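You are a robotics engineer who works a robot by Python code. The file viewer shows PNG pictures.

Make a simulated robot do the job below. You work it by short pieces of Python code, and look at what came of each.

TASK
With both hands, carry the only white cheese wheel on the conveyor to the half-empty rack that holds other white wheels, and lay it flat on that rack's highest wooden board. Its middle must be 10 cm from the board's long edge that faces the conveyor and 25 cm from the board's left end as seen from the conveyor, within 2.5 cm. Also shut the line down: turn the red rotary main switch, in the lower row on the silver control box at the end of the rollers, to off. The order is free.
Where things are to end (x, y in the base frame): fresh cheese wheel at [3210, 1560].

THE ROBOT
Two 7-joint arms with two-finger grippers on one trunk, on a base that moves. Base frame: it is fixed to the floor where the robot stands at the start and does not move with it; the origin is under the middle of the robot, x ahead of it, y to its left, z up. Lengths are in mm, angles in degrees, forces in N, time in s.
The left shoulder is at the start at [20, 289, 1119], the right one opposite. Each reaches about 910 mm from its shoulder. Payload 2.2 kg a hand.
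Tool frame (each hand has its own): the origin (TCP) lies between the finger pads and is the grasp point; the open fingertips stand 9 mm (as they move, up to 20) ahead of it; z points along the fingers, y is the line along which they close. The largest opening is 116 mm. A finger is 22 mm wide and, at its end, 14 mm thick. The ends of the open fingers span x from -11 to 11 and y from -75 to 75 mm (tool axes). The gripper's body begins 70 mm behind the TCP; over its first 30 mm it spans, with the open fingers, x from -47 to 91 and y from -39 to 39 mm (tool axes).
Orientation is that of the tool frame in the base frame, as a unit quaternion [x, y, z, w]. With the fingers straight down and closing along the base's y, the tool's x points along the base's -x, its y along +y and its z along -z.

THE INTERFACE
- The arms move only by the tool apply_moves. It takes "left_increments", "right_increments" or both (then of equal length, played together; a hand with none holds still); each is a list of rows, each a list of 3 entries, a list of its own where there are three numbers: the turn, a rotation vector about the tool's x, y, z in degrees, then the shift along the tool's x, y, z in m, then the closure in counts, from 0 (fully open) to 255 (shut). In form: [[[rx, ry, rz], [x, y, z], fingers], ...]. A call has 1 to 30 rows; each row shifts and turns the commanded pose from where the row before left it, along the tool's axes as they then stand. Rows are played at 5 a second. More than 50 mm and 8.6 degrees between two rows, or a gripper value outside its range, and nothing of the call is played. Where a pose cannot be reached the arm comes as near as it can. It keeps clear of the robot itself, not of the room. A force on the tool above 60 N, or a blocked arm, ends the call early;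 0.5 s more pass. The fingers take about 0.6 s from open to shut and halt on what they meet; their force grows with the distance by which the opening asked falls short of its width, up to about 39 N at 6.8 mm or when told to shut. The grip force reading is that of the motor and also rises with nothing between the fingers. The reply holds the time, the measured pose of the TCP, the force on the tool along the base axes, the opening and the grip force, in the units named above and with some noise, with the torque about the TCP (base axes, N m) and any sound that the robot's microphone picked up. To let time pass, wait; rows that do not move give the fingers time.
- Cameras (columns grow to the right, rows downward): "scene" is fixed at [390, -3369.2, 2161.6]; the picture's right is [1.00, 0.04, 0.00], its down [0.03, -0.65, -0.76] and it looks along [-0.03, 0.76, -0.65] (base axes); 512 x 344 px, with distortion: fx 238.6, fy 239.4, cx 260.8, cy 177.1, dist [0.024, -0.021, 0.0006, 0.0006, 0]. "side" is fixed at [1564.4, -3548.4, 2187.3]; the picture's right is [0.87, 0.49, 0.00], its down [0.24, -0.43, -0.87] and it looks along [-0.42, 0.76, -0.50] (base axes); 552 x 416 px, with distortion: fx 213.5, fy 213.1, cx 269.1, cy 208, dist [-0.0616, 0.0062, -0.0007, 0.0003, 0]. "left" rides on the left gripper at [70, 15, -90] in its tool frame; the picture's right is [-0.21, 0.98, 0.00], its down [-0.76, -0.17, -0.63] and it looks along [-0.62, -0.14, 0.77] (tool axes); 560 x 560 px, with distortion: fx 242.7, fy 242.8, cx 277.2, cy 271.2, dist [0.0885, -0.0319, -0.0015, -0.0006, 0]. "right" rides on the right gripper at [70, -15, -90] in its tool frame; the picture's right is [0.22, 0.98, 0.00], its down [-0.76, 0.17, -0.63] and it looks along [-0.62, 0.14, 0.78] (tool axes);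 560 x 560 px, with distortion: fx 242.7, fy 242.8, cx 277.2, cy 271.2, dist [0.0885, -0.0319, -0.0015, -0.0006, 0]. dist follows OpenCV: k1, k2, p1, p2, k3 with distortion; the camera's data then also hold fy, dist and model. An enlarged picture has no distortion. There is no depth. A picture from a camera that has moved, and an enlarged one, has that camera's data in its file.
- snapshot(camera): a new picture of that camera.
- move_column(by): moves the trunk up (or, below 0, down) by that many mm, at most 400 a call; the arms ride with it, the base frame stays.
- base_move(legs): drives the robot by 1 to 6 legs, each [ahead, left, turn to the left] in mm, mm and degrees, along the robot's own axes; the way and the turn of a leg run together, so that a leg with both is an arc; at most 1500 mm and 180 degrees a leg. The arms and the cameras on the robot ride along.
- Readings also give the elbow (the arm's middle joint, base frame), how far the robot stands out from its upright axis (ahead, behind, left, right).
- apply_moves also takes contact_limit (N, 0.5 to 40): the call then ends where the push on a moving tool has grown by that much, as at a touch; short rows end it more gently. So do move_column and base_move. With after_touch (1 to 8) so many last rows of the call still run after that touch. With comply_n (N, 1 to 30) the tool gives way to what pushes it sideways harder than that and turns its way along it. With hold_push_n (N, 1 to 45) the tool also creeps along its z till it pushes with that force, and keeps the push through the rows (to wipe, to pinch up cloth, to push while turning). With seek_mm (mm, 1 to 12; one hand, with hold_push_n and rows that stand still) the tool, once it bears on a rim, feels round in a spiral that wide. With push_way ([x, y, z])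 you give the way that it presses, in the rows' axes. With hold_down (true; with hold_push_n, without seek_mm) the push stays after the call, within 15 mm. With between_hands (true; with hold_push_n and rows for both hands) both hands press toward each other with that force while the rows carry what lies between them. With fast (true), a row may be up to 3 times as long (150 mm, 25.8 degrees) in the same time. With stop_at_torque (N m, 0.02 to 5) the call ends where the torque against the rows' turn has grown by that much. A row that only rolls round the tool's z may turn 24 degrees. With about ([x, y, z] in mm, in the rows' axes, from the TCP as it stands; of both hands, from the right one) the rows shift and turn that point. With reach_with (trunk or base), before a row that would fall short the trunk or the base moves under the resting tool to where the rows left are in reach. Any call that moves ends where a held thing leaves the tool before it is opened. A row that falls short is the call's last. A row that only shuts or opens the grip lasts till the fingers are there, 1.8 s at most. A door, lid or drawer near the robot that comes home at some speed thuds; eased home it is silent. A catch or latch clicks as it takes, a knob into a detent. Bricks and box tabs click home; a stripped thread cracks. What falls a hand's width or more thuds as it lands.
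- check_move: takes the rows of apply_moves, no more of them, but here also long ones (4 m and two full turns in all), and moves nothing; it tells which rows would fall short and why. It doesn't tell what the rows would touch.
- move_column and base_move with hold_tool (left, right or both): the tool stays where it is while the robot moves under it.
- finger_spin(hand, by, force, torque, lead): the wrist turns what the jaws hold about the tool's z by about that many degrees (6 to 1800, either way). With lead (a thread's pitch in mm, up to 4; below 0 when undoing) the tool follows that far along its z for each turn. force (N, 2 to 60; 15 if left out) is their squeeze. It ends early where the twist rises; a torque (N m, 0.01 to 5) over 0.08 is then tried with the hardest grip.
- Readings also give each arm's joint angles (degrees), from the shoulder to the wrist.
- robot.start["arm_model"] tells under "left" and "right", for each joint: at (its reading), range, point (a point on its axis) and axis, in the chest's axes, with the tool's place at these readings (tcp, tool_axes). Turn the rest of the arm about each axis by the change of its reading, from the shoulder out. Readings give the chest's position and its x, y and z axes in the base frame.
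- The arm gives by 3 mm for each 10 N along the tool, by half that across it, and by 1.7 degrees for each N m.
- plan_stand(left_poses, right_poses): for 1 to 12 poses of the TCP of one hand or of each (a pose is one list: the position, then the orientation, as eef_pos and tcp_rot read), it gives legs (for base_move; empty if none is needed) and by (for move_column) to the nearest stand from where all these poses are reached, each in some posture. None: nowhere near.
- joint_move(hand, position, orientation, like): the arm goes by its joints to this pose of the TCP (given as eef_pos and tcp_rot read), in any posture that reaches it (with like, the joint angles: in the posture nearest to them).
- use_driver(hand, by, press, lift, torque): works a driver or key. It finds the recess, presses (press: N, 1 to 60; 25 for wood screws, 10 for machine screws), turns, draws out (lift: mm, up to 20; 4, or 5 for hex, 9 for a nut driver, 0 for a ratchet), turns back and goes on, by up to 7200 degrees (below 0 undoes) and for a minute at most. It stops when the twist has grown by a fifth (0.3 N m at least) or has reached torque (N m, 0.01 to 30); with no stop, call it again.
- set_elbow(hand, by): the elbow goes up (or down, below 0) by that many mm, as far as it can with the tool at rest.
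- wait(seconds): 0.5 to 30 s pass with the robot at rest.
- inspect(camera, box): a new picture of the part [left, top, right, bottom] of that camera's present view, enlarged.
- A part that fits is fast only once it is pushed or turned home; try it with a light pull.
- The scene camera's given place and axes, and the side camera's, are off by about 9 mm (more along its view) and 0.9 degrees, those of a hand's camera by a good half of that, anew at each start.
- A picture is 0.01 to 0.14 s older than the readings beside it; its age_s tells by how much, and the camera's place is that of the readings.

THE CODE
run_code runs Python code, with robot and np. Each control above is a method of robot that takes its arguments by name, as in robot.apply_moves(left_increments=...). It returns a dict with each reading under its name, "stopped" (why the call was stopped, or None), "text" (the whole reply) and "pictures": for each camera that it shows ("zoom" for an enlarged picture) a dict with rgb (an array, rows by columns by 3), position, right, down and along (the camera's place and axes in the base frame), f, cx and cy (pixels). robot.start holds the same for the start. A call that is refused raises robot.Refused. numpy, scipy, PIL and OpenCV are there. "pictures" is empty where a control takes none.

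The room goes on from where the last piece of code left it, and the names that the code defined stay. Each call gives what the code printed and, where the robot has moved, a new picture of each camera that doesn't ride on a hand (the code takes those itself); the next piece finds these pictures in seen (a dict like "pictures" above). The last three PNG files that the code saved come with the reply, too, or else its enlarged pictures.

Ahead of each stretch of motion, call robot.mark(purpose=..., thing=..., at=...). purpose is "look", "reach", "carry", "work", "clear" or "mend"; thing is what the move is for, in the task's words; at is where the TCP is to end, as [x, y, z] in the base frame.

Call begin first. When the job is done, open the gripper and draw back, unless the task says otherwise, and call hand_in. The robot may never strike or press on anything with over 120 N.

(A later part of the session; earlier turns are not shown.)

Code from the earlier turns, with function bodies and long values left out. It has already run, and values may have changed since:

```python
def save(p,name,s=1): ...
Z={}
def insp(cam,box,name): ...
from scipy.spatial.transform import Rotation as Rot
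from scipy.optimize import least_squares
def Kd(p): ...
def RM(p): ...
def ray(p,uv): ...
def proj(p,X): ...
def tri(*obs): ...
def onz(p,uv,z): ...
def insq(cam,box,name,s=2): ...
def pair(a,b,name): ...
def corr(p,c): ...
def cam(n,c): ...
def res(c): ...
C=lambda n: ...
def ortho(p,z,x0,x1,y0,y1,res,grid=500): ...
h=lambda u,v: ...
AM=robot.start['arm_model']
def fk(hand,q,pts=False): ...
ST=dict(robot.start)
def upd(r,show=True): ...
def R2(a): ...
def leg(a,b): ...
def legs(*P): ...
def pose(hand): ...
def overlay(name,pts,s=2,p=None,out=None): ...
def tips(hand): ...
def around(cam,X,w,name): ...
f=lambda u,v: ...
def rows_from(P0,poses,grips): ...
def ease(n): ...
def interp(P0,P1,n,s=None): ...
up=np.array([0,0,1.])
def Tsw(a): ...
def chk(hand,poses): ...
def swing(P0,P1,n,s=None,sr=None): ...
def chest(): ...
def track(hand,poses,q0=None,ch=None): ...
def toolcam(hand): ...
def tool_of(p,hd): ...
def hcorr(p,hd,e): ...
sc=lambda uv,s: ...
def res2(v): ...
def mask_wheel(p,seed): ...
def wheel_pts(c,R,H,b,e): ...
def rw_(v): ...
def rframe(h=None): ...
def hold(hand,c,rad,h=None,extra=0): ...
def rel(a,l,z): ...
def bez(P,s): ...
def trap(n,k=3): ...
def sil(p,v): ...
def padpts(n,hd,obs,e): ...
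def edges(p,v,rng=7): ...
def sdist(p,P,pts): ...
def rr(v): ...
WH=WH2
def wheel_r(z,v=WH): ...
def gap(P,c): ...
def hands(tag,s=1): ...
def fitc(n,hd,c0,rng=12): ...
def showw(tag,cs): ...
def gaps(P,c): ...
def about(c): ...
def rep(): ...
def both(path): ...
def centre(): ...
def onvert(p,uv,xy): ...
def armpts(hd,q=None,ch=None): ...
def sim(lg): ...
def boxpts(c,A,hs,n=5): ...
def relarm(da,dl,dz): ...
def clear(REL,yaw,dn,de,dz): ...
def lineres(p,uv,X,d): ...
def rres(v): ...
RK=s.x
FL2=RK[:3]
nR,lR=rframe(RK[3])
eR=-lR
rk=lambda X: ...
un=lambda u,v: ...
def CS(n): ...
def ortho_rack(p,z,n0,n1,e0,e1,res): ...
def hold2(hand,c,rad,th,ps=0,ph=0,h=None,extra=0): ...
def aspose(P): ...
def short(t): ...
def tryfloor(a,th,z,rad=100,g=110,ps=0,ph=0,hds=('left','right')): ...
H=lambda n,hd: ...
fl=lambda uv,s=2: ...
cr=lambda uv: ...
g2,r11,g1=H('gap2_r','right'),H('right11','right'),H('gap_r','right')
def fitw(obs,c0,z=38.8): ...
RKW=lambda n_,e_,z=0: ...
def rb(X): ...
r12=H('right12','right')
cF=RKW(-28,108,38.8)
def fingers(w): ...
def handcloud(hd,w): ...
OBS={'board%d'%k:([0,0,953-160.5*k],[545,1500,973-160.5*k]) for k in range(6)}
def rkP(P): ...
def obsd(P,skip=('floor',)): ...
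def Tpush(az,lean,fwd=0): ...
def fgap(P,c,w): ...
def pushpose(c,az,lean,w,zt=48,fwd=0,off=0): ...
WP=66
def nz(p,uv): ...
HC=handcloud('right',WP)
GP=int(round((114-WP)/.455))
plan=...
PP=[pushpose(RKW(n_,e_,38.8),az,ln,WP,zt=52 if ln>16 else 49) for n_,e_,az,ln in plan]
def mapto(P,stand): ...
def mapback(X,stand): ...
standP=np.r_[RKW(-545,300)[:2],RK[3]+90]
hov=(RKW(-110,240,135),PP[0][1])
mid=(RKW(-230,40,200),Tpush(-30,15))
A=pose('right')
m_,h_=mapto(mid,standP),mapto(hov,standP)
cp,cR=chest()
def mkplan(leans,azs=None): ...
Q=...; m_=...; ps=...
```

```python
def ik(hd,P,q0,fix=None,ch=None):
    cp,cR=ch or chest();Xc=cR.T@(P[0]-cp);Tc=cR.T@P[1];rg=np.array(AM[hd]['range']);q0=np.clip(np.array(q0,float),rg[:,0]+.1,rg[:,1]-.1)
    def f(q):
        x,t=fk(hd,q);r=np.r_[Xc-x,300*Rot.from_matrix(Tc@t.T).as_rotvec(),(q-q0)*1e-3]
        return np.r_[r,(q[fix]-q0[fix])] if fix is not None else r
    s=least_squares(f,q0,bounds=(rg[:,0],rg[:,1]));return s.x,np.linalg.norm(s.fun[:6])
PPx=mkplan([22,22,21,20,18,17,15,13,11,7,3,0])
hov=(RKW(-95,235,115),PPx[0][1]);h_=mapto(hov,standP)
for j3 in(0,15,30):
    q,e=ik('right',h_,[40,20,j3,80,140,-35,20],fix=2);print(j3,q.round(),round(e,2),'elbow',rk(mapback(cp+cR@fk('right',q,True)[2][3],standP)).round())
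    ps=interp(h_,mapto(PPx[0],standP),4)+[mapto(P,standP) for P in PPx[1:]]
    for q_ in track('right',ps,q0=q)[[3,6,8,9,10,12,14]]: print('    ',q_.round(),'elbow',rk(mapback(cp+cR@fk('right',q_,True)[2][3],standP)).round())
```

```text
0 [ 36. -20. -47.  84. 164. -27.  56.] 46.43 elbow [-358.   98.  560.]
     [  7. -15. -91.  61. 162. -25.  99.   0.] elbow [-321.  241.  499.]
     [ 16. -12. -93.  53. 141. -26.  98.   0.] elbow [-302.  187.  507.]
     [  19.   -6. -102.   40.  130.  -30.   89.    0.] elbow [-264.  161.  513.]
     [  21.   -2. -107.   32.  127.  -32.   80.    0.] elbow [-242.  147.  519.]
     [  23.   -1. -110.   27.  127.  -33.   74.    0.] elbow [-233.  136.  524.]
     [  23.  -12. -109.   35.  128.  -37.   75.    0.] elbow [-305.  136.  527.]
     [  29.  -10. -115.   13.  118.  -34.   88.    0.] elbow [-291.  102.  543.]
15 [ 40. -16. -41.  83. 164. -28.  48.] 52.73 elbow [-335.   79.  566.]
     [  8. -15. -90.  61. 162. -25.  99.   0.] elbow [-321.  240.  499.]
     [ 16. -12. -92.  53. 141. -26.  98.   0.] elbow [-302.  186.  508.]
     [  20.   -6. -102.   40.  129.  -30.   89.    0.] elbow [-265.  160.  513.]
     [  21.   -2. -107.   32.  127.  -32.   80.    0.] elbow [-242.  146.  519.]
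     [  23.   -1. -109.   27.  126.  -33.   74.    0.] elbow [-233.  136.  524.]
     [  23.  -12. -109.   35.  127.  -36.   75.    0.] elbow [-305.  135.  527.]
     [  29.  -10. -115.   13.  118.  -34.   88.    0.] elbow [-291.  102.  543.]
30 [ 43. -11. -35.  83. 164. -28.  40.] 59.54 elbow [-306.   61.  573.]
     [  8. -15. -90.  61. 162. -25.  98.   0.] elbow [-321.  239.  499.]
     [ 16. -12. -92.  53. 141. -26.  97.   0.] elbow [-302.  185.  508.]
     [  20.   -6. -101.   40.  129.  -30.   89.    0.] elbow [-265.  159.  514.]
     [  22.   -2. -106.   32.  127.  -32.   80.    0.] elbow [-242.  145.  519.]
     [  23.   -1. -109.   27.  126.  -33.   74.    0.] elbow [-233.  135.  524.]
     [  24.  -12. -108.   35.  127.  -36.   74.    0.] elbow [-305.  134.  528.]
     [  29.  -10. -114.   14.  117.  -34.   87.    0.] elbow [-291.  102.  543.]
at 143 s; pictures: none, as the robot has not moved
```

```python
hov=(RKW(-85,225,108),PPx[0][1]);h_=mapto(hov,standP);cl=hov[0]+HC@hov[1].T;print(obsd(cl),cl[:,2].min())
for j3 in(-95,-110,-125):
    q,e=ik('right',h_,[5,-18,j3,75,-15,35,-70],fix=2);print(j3,q.round(),round(e,2),'elbow',rk(mapback(cp+cR@fk('right',q,True)[2][3],standP)).round())
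    ps=interp(h_,mapto(PPx[0],standP),4)+[mapto(P,standP) for P in PPx[1:]]
    for q_ in track('right',ps,q0=q)[[3,6,8,9,10,12,14]]: print('    ',q_.round(),'elbow',rk(mapback(cp+cR@fk('right',q_,True)[2][3],standP)).round())
```

```text
[(44, 'rail'), (45, 'board5')] 72.18165483085508
-95 [ -12.  -23. -120.   80.  -18.   37.  -55.] 14.12 elbow [-374.  344.  514.]
     [  -6.  -12. -118.   61.  -21.   30.  -51.    0.] elbow [-304.  309.  494.]
     [   2.   -7. -125.   53.  -31.   35.  -58.    0.] elbow [-278.  255.  492.]
     [   9.   -0. -136.   40.  -31.   39.  -74.    0.] elbow [-238.  207.  500.]
     [  14.    3. -142.   32.  -29.   39.  -87.    0.] elbow [-219.  178.  509.]
     [  17.    4. -144.   27.  -28.   39.  -95.    0.] elbow [-214.  160.  516.]
     [  15.   -6. -145.   35.  -28.   44.  -92.    0.] elbow [-277.  169.  511.]
     [  26.   -7. -147.   13.  -34.   37.  -88.    0.] elbow [-286.  105.  541.]
-110 [ -14.  -23. -124.   82.  -19.   37.  -51.] 6.82 elbow [-375.  357.  517.]
     [  -7.  -11. -122.   61.  -21.   30.  -47.    0.] elbow [-299.  318.  494.]
     [   1.   -6. -129.   53.  -29.   36.  -55.    0.] elbow [-272.  262.  491.]
     [   8.    1. -140.   40.  -29.   39.  -72.    0.] elbow [-232.  212.  499.]
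     [  13.    4. -146.   32.  -26.   39.  -85.    0.] elbow [-214.  181.  509.]
     [  16.    4. -147.   27.  -26.   39.  -94.    0.] elbow [-211.  161.  516.]
     [  15.   -6. -147.   35.  -27.   44.  -91.    0.] elbow [-275.  170.  510.]
     [  26.   -7. -147.   13.  -34.   37.  -88.    0.] elbow [-286.  105.  541.]
-125 [ -16.  -23. -127.   83.  -20.   38.  -48.] 0.82 elbow [-376.  366.  519.]
     [  -9.  -10. -124.   61.  -21.   31.  -45.    0.] elbow [-295.  324.  494.]
     [  -0.   -5. -132.   53.  -28.   37.  -52.    0.] elbow [-268.  268.  491.]
     [   8.    2. -143.   40.  -27.   40.  -70.    0.] elbow [-228.  215.  499.]
     [  13.    4. -147.   32.  -26.   40.  -84.    0.] elbow [-213.  182.  509.]
     [  16.    4. -147.   27.  -26.   39.  -94.    0.] elbow [-211.  161.  516.]
     [  15.   -6. -147.   35.  -27.   44.  -91.    0.] elbow [-275.  170.  510.]
     [  26.   -7. -147.   13.  -34.   37.  -88.    0.] elbow [-286.  105.  541.]
at 143 s; pictures: none, as the robot has not moved
```

```python
prep=(RKW(-85,222,52),PPx[0][1])
qp,e=ik('right',mapto(prep,standP),[10,-18,-75,66,-15,28,-100],fix=2);print(qp.round(),e)
ps=interp(mapto(prep,standP),mapto(PPx[0],standP),4)+[mapto(P,standP) for P in PPx[1:]]
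print(track('right',ps,q0=qp)[[3,6,8,10,12,14]].round())
for dz in(0,65,130): print(obsd(prep[0]+dz*up+HC@prep[1].T))
r=upd(robot.move_column(by=130),False);print(r['stopped'])
mid=np.r_[RKW(-765,310)[:2],RK[3]+90]
lg=legs(mid);tr=sim(lg)
cor=np.array([[np.r_[x[:2]+R2(x[2])@np.array(c),30] for c in((278,225),(278,-225),(-278,225),(-278,-225))] for x in tr]).reshape(-1,3);print(lg,obsd(cor),rkP(cor)[:,1].min())
assert obsd(cor)[0][0]>25
r=upd(robot.base_move(legs=lg))
print(rk(np.r_[ST['robot x, y, heading'][:2],0]))
hands('13',1.25)
```

```text
[  14.  -22.  -75.   66.   -7.   20. -105.] 9.718338990408902e-06
[[  16.  -14.  -73.   61.  -12.   22. -104.    0.]
 [  26.  -10.  -69.   53.  -40.   19. -104.    0.]
 [  29.   -6.  -72.   40.  -67.   21. -103.    0.]
 [  30.   -2.  -80.   27.  -77.   26. -112.    0.]
 [  32.  -13.  -78.   35.  -75.   28. -113.    0.]
 [  32.  -11.  -87.   14.  -88.   31.  -94.    0.]]
[(22, 'rail'), (69, 'board5')]
[(41, 'board5'), (47, 'rail')]
[(34, 'board5'), (86, 'beam')]
None
[[-79.6, 152.3, 83.26]] [(13, 'rail'), (299, 'plate')] -59.2870810043716
Traceback (most recent call last):
  File "code59", line 11, in <module>
    assert obsd(cor)[0][0]>25
           ^^^^^^^^^^^^^^^^^^
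AssertionError
at 145 s; pictures: scene, side
```

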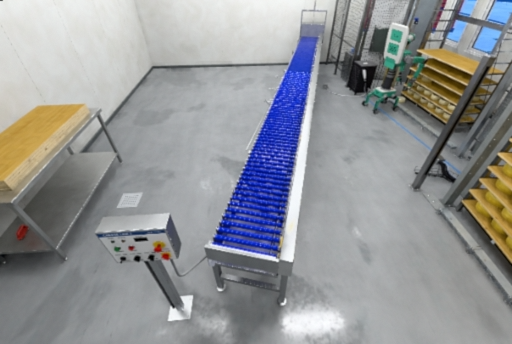

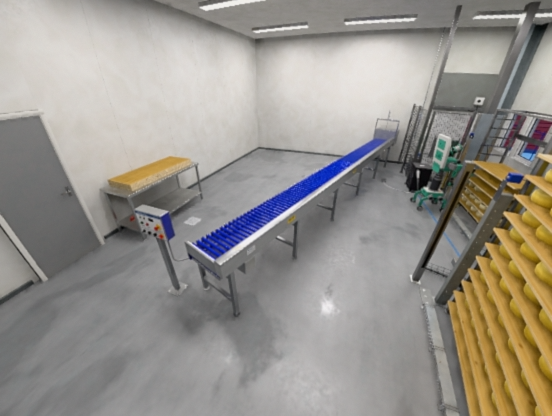

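```python
lg=legs(np.r_[RKW(-690,348)[:2],RK[3]+17],mid);tr=sim(lg)
cor=np.array([[np.r_[x[:2]+R2(x[2])@np.array(c),30] for c in((278,225),(278,-225),(-278,225),(-278,-225))] for x in tr]).reshape(-1,3);print(lg,obsd(cor),obsd(cor[:4]),rkP(cor)[:,1].min())
assert obsd(cor)[0][0]>25
r=upd(robot.base_move(legs=lg))
print(rk(np.r_[ST['robot x, y, heading'][:2],0]))
hands('13',1.25)
```

```text
[[-75.8, 16.1, 10.26], [-15.1, 88.8, 73.0]] [(33, 'rail'), (301, 'plate')] [(33, 'rail'), (301, 'plate')] -41.02550324912977
t: 149.3
left_eef_pos: [2175.6, 1672.7, 398.8]
left_tcp_rot: [-0.099, 0.986, 0.014, 0.13]
left_force: [-1.0, 0.3, -0.1]
left_wrist_torque: [0.03, -0.02, -0.04]
left_width: 113.0
left_grip_force: 0.1
left_joint angles: [86.6, -6.8, 10.2, 91.9, -31.2, 8.4, -52.7]
left_elbow: [2060.7, 1655.1, 936.4]
right_eef_pos: [2419.0, 1722.4, 401.3]
right_tcp_rot: [0.987, 0.095, -0.129, 0.013]
right_force: [-0.4, 1.1, 0.5]
right_wrist_torque: [-0.02, -0.04, 0.01]
right_width: 114.3
right_grip_force: 0.1
right_joint angles: [87.4, -10.1, 6.9, 92.0, -45.3, 10.4, -35.2]
right_elbow: [2516.0, 1743.6, 940.1]
trunk travel left (down, up): [-129.0, 361.0]
robot x, y, heading: [2369.6, 1333.1, 101.3]
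stands out: [457.0, 304.0, 354.0, 354.0]
chest position: [2369.1, 1334.1, 985.6]
chest axes: [[-0.1957, 0.9807, -0.0041], [-0.9807, -0.1957, -0.0014], [-0.0022, 0.0037, 1.0]]
[-772.85  306.45    0.  ]
at 149 s; pictures: scene, side, hands13.png
```

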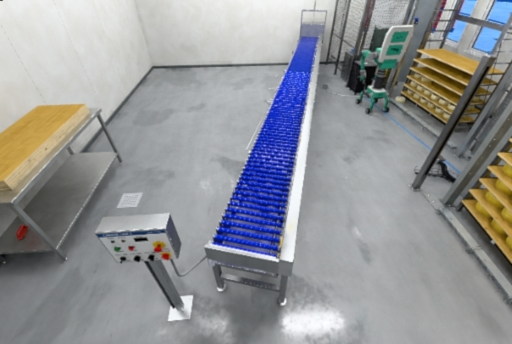

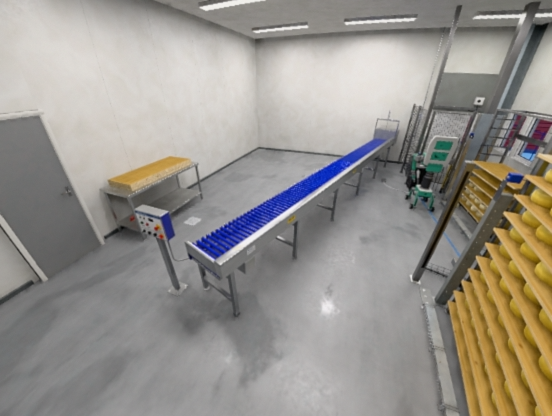

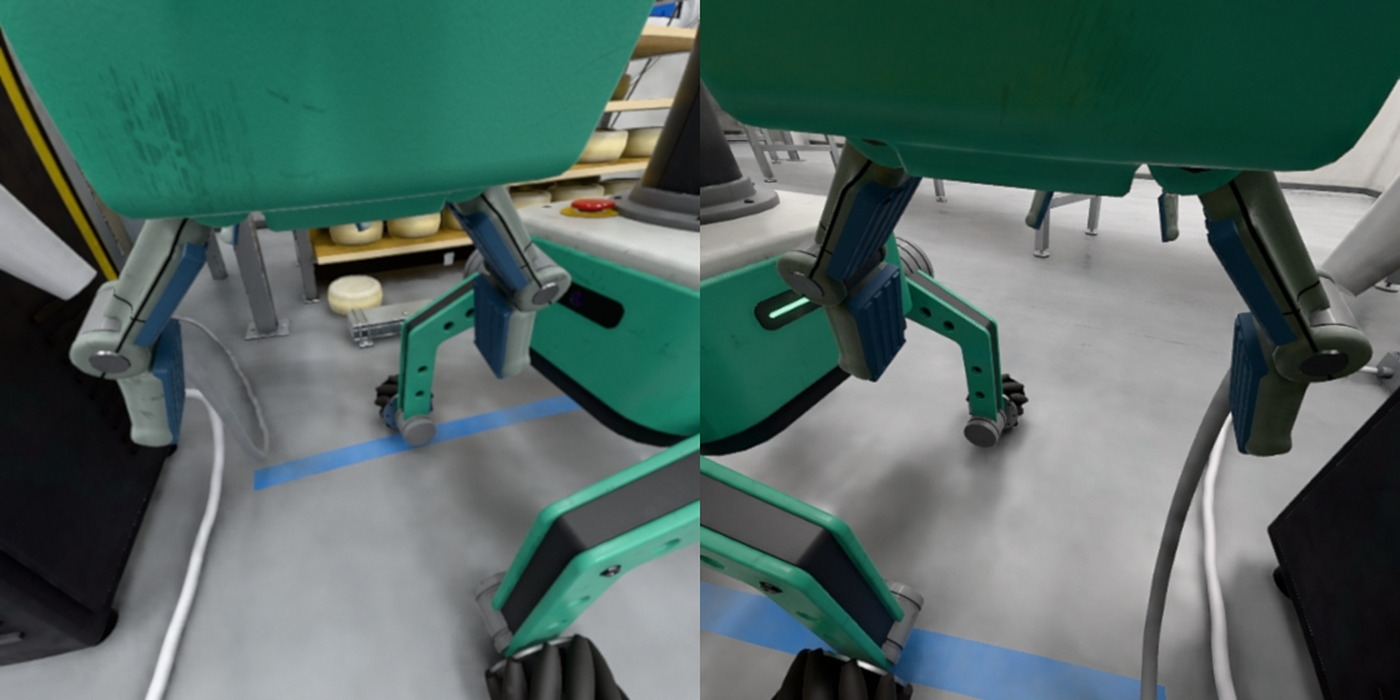

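```python
Pm=mapto(prep,standP);Pm=(Pm[0]+130*up,Pm[1]);cp,cR=chest();q0=np.array(ST['right_joint angles'])
HO=handcloud('right',114);worst=[]
for k in np.linspace(0,1,9):
    X,T=fk('right',q0+(qp-q0)*k);cl=cp+(X+HO@T.T)@cR.T;worst.append(obsd(cl)[0][0]);print(rb(cp+cR@X).round(),obsd(cl)[0],rkP(cl)[:,1].min().round())
assert min(worst)>50
r=upd(robot.joint_move(hand='right',position=Pm[0].tolist(),orientation=Rot.from_matrix(Pm[1]).as_quat().tolist(),like=qp.round(1).tolist()))
print(rb(pose('right')[0]),rb(Pm[0]))
```

```text
[ 371. -125.  404.] (399, 'post') -139.0
[ 323. -207.  341.] (343, 'post') -92.0
[ 274. -285.  296.] (293, 'rail') -42.0
[ 228. -355.  267.] (230, 'rail') -5.0
[ 190. -412.  247.] (191, 'rail') 20.0
[ 160. -453.  233.] (159, 'rail') 42.0
[ 135. -476.  219.] (138, 'rail') 65.0
[ 111. -478.  203.] (124, 'rail') 92.0
[  83. -461.  184.] (123, 'rail') 124.0
Traceback (most recent call last):
  File "code61", line 7, in <module>
    r=upd(robot.joint_move(hand='right',position=Pm[0].tolist(),orientation=Rot.from_matrix(Pm[1]).as_quat().tolist(),like=qp.round(1).tolist()))
          ~~~~~~~~~~~~~~~~^^^^^^^^^^^^^^^^^^^^^^^^^^^^^^^^^^^^^^^^^^^^^^^^^^^^^^^^^^^^^^^^^^^^^^^^^^^^^^^^^^^^^^^^^^^^^^^^^^^^^^^^^^^^^^^^^^^^^^
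Refused: it found no way there; nothing moved
at 149 s; pictures: scene, side
```

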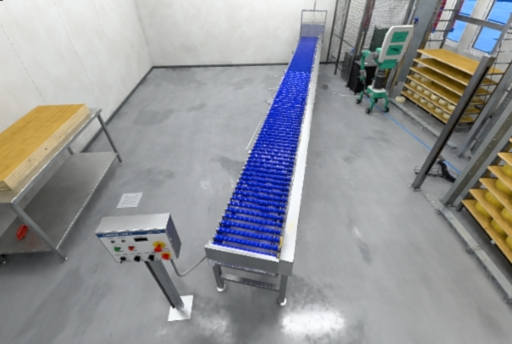

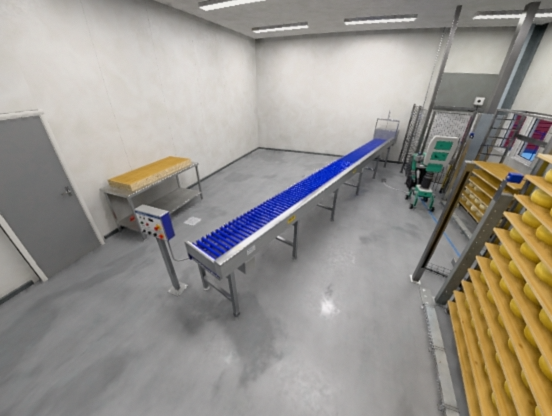

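```python
standP=np.r_[RKW(-595,268)[:2],RK[3]+90]
PPx=mkplan([22,22,21,20,19,18,16,14,11,7,3,0])
qp,e=ik('right',mapto(prep,standP),[10,-14,-70,62,-15,24,-105],fix=2);print(qp.round(),e)
ps=interp(mapto(prep,standP),mapto(PPx[0],standP),4)+[mapto(P,standP) for P in PPx[1:]]
ps=[(P[0]+130*up,P[1]) for P in ps]
Pm=mapto(prep,standP);Pm=(Pm[0]+130*up,Pm[1])
qp,e=ik('right',Pm,[10,-14,-70,62,-15,24,-105],fix=2);print(qp.round(),e)
print(track('right',ps,q0=qp)[[3,6,8,9,10,11,12]].round())
worst=[]
for k in np.linspace(0,1,9):
    X,T=fk('right',q0+(qp-q0)*k);cl=cp+(X+HO@T.T)@cR.T;worst.append(obsd(cl)[0][0])
print(worst);assert min(worst)>50
try:
    r=upd(robot.joint_move(hand='right',position=Pm[0].tolist(),orientation=Rot.from_matrix(Pm[1]).as_quat().tolist(),like=qp.round(1).tolist()))
    print(rb(pose('right')[0]),rb(Pm[0]))
except robot.Refused as ex: print('refused',ex)
```

```text
[  4.   7. -70.  10. -21.  -5. -95.] 53.72861890087083
[  13.  -15.  -70.   63.    2.   24. -117.] 1.761793090188342e-05
[[  15.   -6.  -68.   56.   -6.   24. -115.    0.]
 [  24.   -5.  -67.   51.  -31.   21. -115.    0.]
 [  27.   -1.  -71.   39.  -57.   21. -115.    0.]
 [  27.    1.  -76.   33.  -64.   24. -120.    0.]
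 [  27.    1.  -79.   30.  -66.   26. -125.    0.]
 [  29.   -6.  -77.   37.  -63.   27. -132.    0.]
 [  31.  -12.  -75.   42.  -60.   29. -131.    0.]]
[399, 342, 290, 221, 181, 146, 122, 105, 94]
t: 153.2
left_eef_pos: [2177.1, 1673.2, 398.7]
left_tcp_rot: [-0.1, 0.986, 0.014, 0.13]
left_force: [0.1, -0.4, -0.2]
left_wrist_torque: [0.03, 0.03, 0.01]
left_width: 113.0
left_grip_force: 0.1
left_joint angles: [86.6, -6.7, 10.3, 91.8, -31.3, 8.1, -52.7]
left_elbow: [2061.3, 1656.2, 932.2]
right_eef_pos: [2859.1, 1478.1, 183.2]
right_tcp_rot: [0.589, 0.785, 0.142, 0.126]
right_force: [0.4, -0.6, 0.2]
right_wrist_torque: [0.0, 0.03, 0.0]
right_width: 114.3
right_grip_force: 0.1
right_joint angles: [12.6, -16.1, -71.0, 64.3, 1.6, 24.4, -116.0]
right_elbow: [2564.8, 1459.2, 632.0]
trunk travel left (down, up): [-129.0, 361.0]
robot x, y, heading: [2369.8, 1333.1, 101.2]
stands out: [456.0, 304.0, 351.0, 582.0]
chest position: [2371.0, 1333.6, 984.4]
chest axes: [[-0.1946, 0.9809, -0.0027], [-0.9809, -0.1946, 0.0009], [0.0003, 0.0028, 1.0]]
[  47.2  -508.15  183.2 ] [  46.93 -509.72  182.  ]
at 153 s; pictures: scene, side
```

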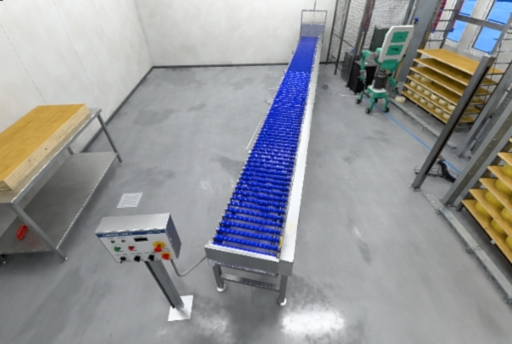

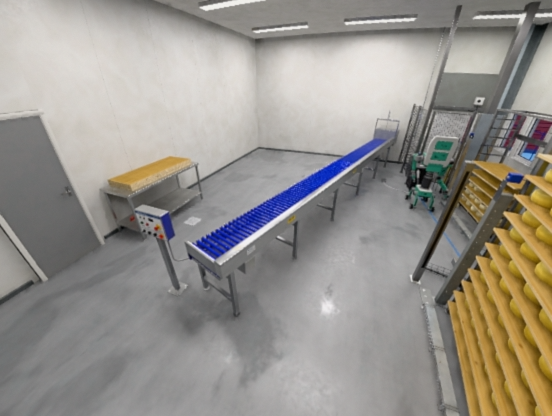

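```python
ck=robot.check_move(right_increments=rows_from(pose('right'),ps[:13],[GP]*13))['text'];print(ck)
assert ck.startswith('every')
r=upd(robot.apply_moves(right_increments=[[[0,0,0],[0,0,0],GP]]),False);print(ST['right_width'])
lg=legs(standP);print(lg)
r=upd(robot.base_move(legs=lg))
print(rk(np.r_[ST['robot x, y, heading'][:2],0]),rk(pose('right')[0]))
P=pose('right');print([obsd(P[0]-dz*up+HC@P[1].T) for dz in(0,40,80,129)])
hands('14',1.25)
```

```text
every row is in reach
66.1
[[38.6, -177.6, 0.16]]
t: 155.9
left_eef_pos: [2341.2, 1744.6, 399.2]
left_tcp_rot: [-0.102, 0.986, 0.012, 0.132]
left_force: [-0.1, -0.8, -0.5]
left_wrist_torque: [0.02, 0.01, -0.02]
left_width: 113.0
left_grip_force: 0.1
left_joint angles: [86.5, -6.1, 10.5, 91.8, -31.7, 8.2, -52.9]
left_elbow: [2225.4, 1726.1, 930.2]
right_eef_pos: [3025.9, 1553.6, 183.4]
right_tcp_rot: [0.588, 0.786, 0.142, 0.127]
right_force: [-0.7, 0.0, 0.1]
right_wrist_torque: [-0.03, -0.03, 0.0]
right_width: 66.1
right_grip_force: 0.1
right_joint angles: [12.8, -16.5, -70.9, 64.9, 1.4, 24.5, -116.0]
right_elbow: [2728.0, 1534.3, 631.7]
trunk travel left (down, up): [-129.0, 361.0]
robot x, y, heading: [2537.1, 1403.2, 101.2]
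stands out: [456.0, 311.0, 351.0, 557.0]
chest position: [2539.6, 1407.1, 984.5]
chest axes: [[-0.1977, 0.9803, -0.0027], [-0.9803, -0.1977, 0.0008], [0.0003, 0.0028, 1.0]]
[-594.83  270.7     0.  ] [-85.98 219.51 183.4 ]
[[(36, 'board5'), (86, 'board4')], [(33, 'board5'), (61, 'rail')], [(41, 'rail'), (46, 'board5')], [(21, 'rail'), (68, 'board5')]]
at 156 s; pictures: scene, side, hands14.png
```

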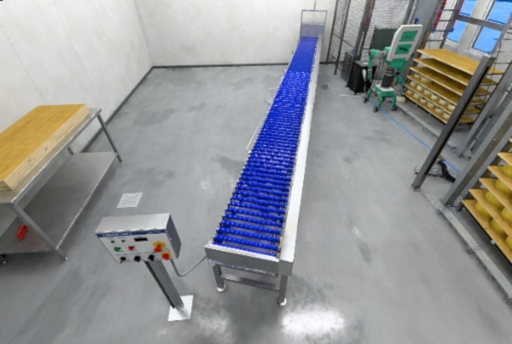

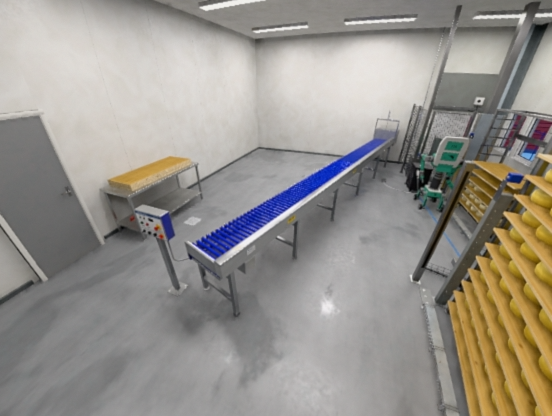

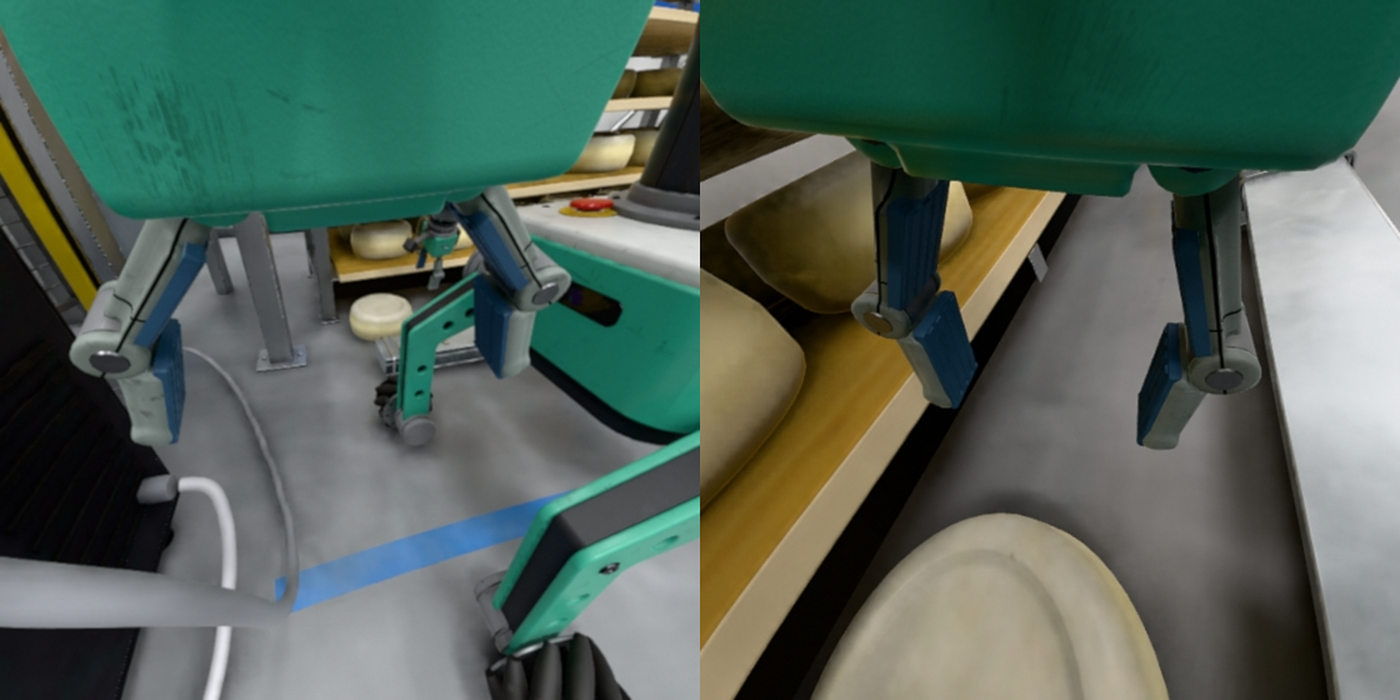

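```python
def projs(p,P):
    c=(P-p['position'])@RM(p).T;return c[:,:2]/np.maximum(c[:,2:],1e-3)
def fitw(obs,c0,z=38.8):
    def one(p,pts,c):
        out=[]
        for uv in pts:
            o,v=ray(p,uv);t=np.arange(0,1500,1.)[:,None];Q=o+t*v-c;rr_=np.hypot(Q[:,0],Q[:,1]);zz=np.abs(Q[:,2]);R,Hh,b,e=WH[3:7];a=Hh/2-e
            dr=rr_-(R-e-b*(np.minimum(zz,a)/a)**2);dz=zz-a;out.append((np.hypot(np.maximum(dr,0),np.maximum(dz,0))+np.minimum(np.maximum(dr,dz),0)-e).min())
        return out
    s=least_squares(lambda c:np.concatenate([one(p,pts,np.r_[c+c0[:2],z]) for p,pts in obs]),np.ones(2),diff_step=1e-2);return np.r_[s.x+c0[:2],z],s.fun.round(1)
r14=H('right14','right')
c,e=fitw([(r14,[un(*u) for u in((813,698),(870,610),(940,537),(1005,513),(1070,535),(1125,595),(1168,695))])],cF);print(rk(c),e)
print('board top edge',[rk(onz(r14,un(*u),170.5)).round() for u in((701,650),(915,375),(1048,193))])
print('rail',[rk(onz(r14,un(*u),57)).round() for u in((1337,698),(1262,300))])
```

```text
[-29.92 108.86  38.8 ] [ 0.9 -2.8 -0.8  1.6  0.9 -0.8 -1.3]
board top edge [array([  8., 118., 170.]), array([  4., 230., 170.]), array([  6., 466., 170.])]
rail [array([-173.,  168.,   57.]), array([-172.,  406.,   57.])]
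at 156 s; pictures: none, as the robot has not moved
```

```python
cF=RKW(-29,108.5,38.8);P=pose('right')
gp_=[round(g_,1) for g_,_ in fgap((P[0]-129*up,P[1]),cF,WP)];print(gp_);assert min(gp_)>2
r=upd(robot.move_column(by=-129,contact_limit=8));print(rk(pose('right')[0]))
hands('15',1.25)
```

```text
[np.float64(42.3), np.float64(5.1)]
t: 164.7
left_eef_pos: [2342.9, 1746.4, 268.9]
left_tcp_rot: [-0.101, 0.986, 0.013, 0.129]
left_force: [0.2, 1.1, 0.3]
left_wrist_torque: [-0.02, 0.03, -0.01]
left_width: 113.0
left_grip_force: 0.0
left_joint angles: [86.6, -6.6, 10.4, 91.8, -30.8, 8.1, -53.4]
left_elbow: [2229.9, 1726.5, 807.5]
right_eef_pos: [3025.8, 1554.6, 54.0]
right_tcp_rot: [0.589, 0.786, 0.141, 0.126]
right_force: [-0.3, 0.0, -0.6]
right_wrist_torque: [0.01, 0.01, -0.01]
right_width: 66.1
right_grip_force: 0.1
right_joint angles: [12.7, -16.2, -71.0, 64.5, 1.0, 24.4, -115.4]
right_elbow: [2732.4, 1534.8, 503.5]
trunk travel left (down, up): [0.0, 490.0]
robot x, y, heading: [2537.4, 1403.3, 101.2]
stands out: [456.0, 311.0, 351.0, 558.0]
chest position: [2539.3, 1405.8, 856.7]
chest axes: [[-0.1977, 0.9803, -0.0027], [-0.9803, -0.1977, 0.0009], [0.0003, 0.0028, 1.0]]
[-85.88 218.51  54.  ]
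at 165 s; pictures: scene, side, hands15.png
```

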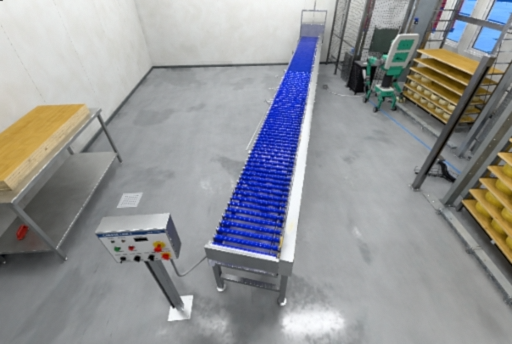

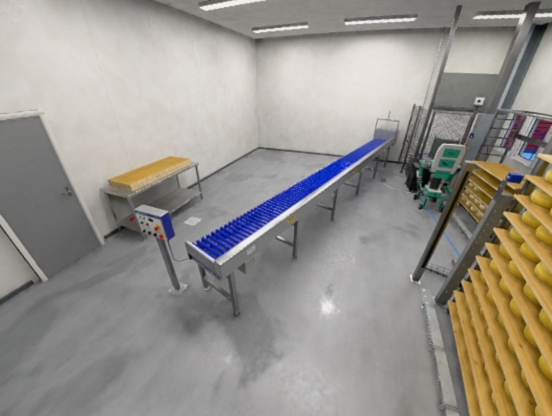

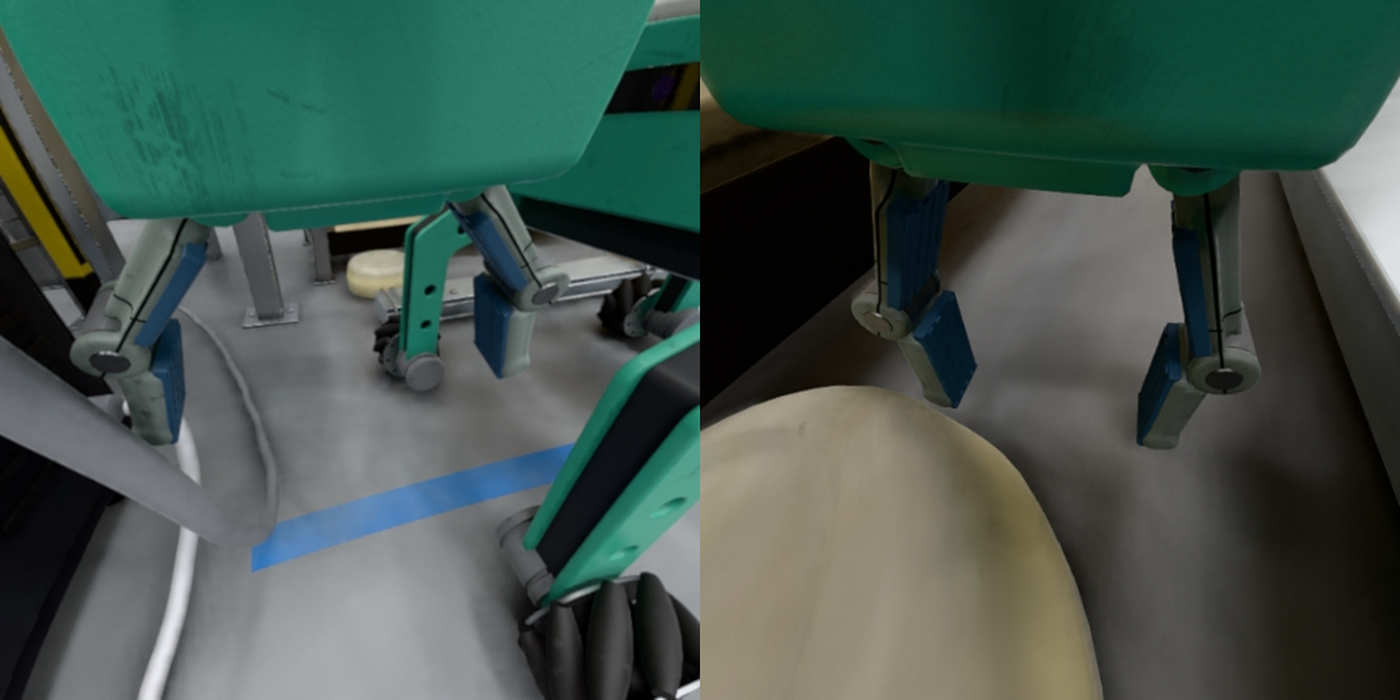

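```python
def dense(P0,Ps,step=12,ang=5):
    out=[]
    for P in Ps:
        k=int(np.ceil(max(np.linalg.norm(P[0]-P0[0])/step,np.degrees(Rot.from_matrix(P0[1].T@P[1]).magnitude())/ang,1)));out+=interp(P0,P,k,s=np.arange(1,k+1)/k);P0=P
    return out
A=pose('right');T0=PPx[0][1]
ps=dense(A,[(RKW(-50,221,53),T0),(RKW(-29,216,52),T0)]+PPx[:4])
rw=rows_from(A,ps,[GP]*len(ps));ck=robot.check_move(right_increments=rw)['text'];print(len(rw),ck);assert ck.startswith('every')
robot.mark(purpose='mend',thing='white cheese wheel',at=PPx[9][0].round().tolist())
r=upd(robot.apply_moves(right_increments=rw,contact_limit=35))
def rrep(): print('tcp',rk(pose('right')[0]),'F',np.array([nR,eR,up])@ST['right_force'],r['stopped'])
rrep();hands('16',1.25);insq('left',[200,280,400,400],'push_l');save({'rgb':np.asarray(Z['push_l']['rgb'])[::-1,::-1]},'push_l.png',2)
```

```text
16 every row is in reach
t: 172.1
left_eef_pos: [2342.9, 1746.4, 268.8]
left_tcp_rot: [-0.1, 0.986, 0.013, 0.129]
left_force: [0.2, 0.3, 0.4]
left_wrist_torque: [-0.01, 0.0, -0.02]
left_width: 113.0
left_grip_force: 0.0
left_joint angles: [86.6, -6.6, 10.3, 91.9, -30.7, 8.2, -53.4]
left_elbow: [2227.6, 1726.0, 805.6]
right_eef_pos: [3059.4, 1676.0, 53.6]
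right_tcp_rot: [0.448, 0.876, 0.111, 0.141]
right_force: [5.9, -7.2, 6.0]
right_wrist_torque: [0.26, -0.01, -0.34]
right_width: 66.1
right_grip_force: 1.2
right_joint angles: [22.1, -5.6, -69.9, 52.4, -28.5, 22.2, -113.7]
right_elbow: [2787.1, 1605.7, 512.3]
right joints allow a turn about the tool's z of: [360.0, -120.0]
trunk travel left (down, up): [0.0, 490.0]
robot x, y, heading: [2537.4, 1403.3, 101.2]
stands out: [456.0, 311.0, 352.0, 614.0]
chest position: [2539.1, 1406.2, 856.7]
chest axes: [[-0.1976, 0.9803, -0.0032], [-0.9803, -0.1976, 0.0007], [0.0, 0.0033, 1.0]]
tcp [-29.03 106.11  53.6 ] F [4.37 8.22 6.  ] None
at 172 s; pictures: scene, side, hands16.png, push_l.png
```

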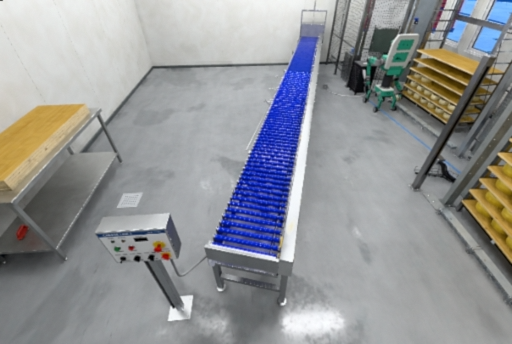

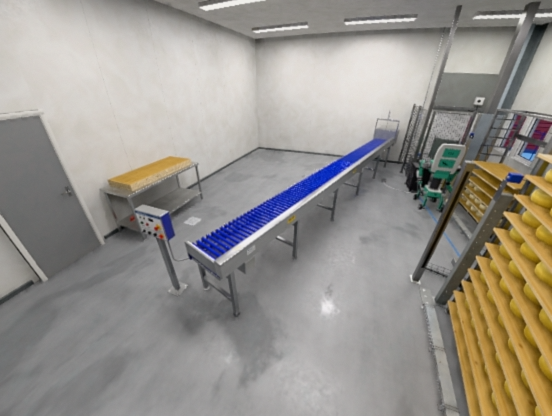

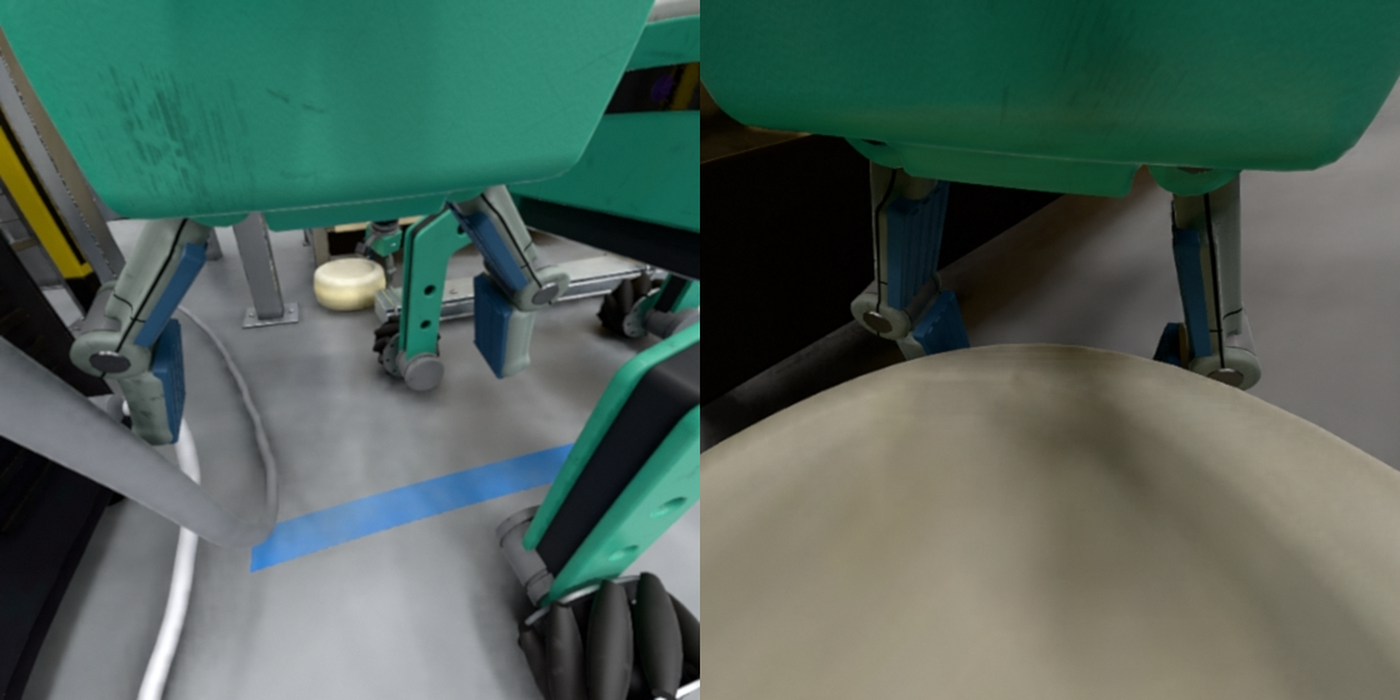

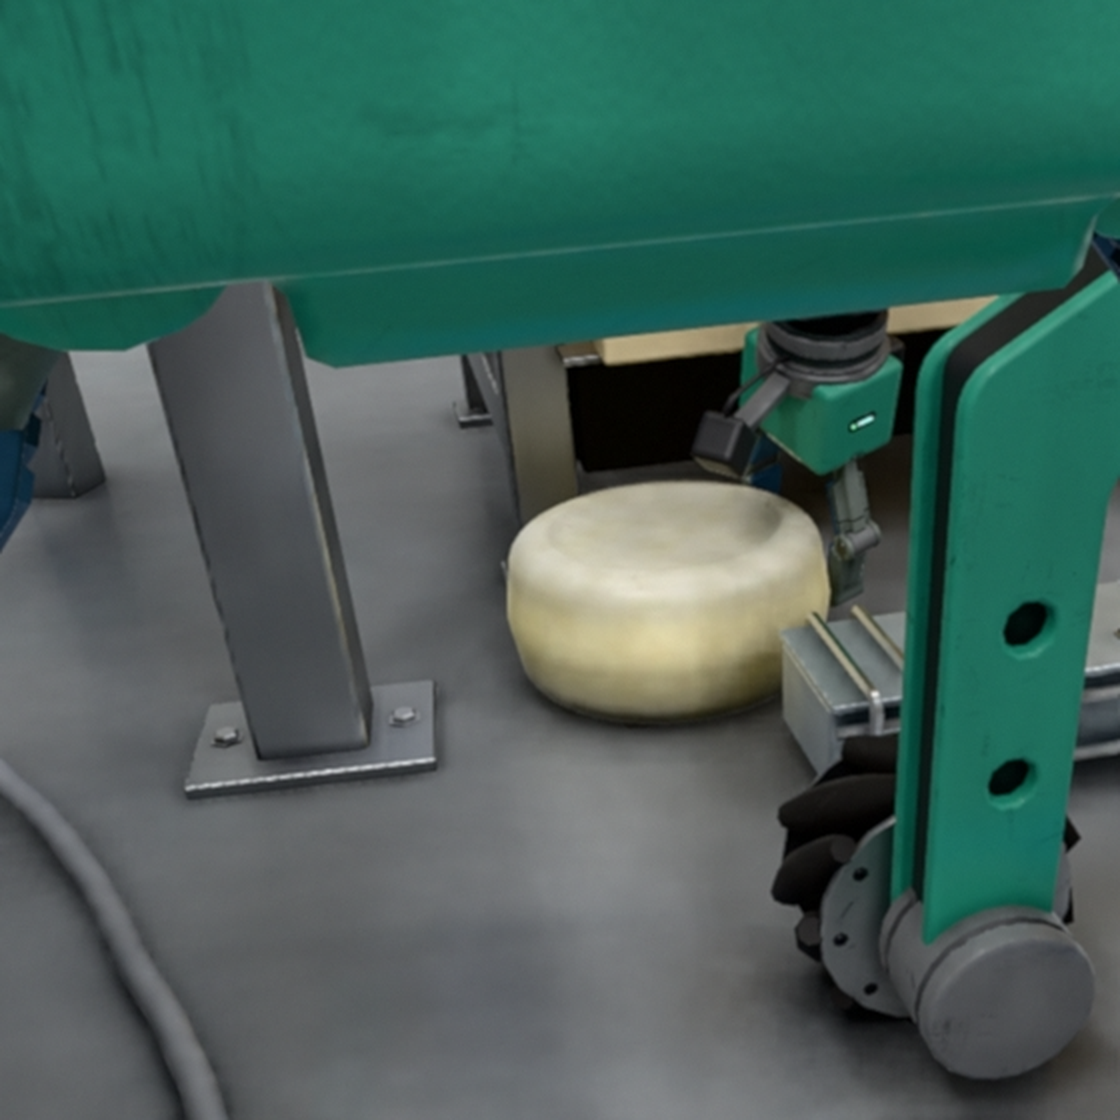

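```python
pl=H('push_l','left');r16=H('right16','right')
oa=(pl,[fl(u) for u in((506,600),(512,545),(580,495),(680,481),(790,500),(829,580),(530,680),(600,718),(680,726),(760,704))])
ob=(r16,[un(*u) for u in((701,453),(800,400),(900,361),(1020,344),(1150,359),(1260,396),(1399,472))])
for o in([oa],[ob],[oa,ob]):
    c,e=fitw(o,RKW(-70,18));print(rk(c),e)
print('plate',rk(onz(pl,fl((437,759)),6)),rk(onz(pl,fl((433,681)),6)),'rail',rk(onz(pl,fl((780,631)),57.5)),rk(onz(pl,fl((783,718)),0)),rk(onz(pl,fl((835,712)),57.5)))
print([round(g_,1) for g_,_ in fgap(pose('right'),c,WP)])
```

```text
[-62.75  18.3   38.8 ] [0.7 0.2 2.8 2.4 1.8 0.6 0.  0.8 2.9 0.4]
[-61.99  18.67  38.8 ] [ 1.   0.7  0.2 -1.3 -0.6  0.5  0.8]
[-62.48  18.42  38.8 ] [ 0.8  0.3  2.7  2.3  1.7  0.6  0.2  1.   3.   0.5  1.2  0.9  0.5 -1.1 -0.5  0.6  0.8]
plate [-156.22 -126.5     6.  ] [ -59.39 -122.28    6.  ] rail [-172.16   55.45   57.5 ] [-156.63   60.6     0.  ] [-267.47   55.13   57.5 ]
[np.float64(0.5), np.float64(-2.6)]
at 172 s; pictures: none, as the robot has not moved
```

```python
def ppose(n_,e_,az,ln,zt=49,lag=3,side=4):
    a=np.radians(az);back=np.sin(a)*nR+np.cos(a)*eR;tang=np.cos(a)*nR-np.sin(a)*eR
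    P=pushpose(RKW(n_,e_,38.8),az,ln,WP,zt=zt);return P[0]-lag*back-side*tang,P[1]
def push(pts,lim=30):
    global r
    A=pose('right');Ps=[ppose(*p_) for p_ in pts];print([obsd(P[0]+HC@P[1].T)[0] for P in Ps])
    ps=dense(A,Ps);rw=rows_from(A,ps,[GP]*len(ps));ck=robot.check_move(right_increments=rw)['text'];print(len(rw),ck);assert ck.startswith('every')
    r=upd(robot.apply_moves(right_increments=rw,contact_limit=lim),False);rrep();print('aim',rk(Ps[-1][0]),ST['right_joint angles'],ST['right_wrist_torque'],[l for l in r['text'].split('\n') if 'heard' in l or 'short' in l])
def look(tag,box=[220,270,340,360]):
    hands(tag,1.0);insq('left',box,'push_l');save({'rgb':np.asarray(Z['push_l']['rgb'])[::-1,::-1]},'push_l.png',2)
push([(-92,-10,38,19,51),(-121,-29,56,18)]);look('17')
```

```text
[(20, 'board5'), (23, 'board5')]
8 every row is in reach
tcp [-39.38  29.16  47.3 ] F [11.63 17.23  9.6 ] None
aim [-44.66  26.05  49.  ] [24.4, -1.9, -76.5, 41.0, -50.3, 22.6, -118.4] [0.58, 0.34, -0.46] []
at 176 s; pictures: scene, side, hands17.png, push_l.png
```

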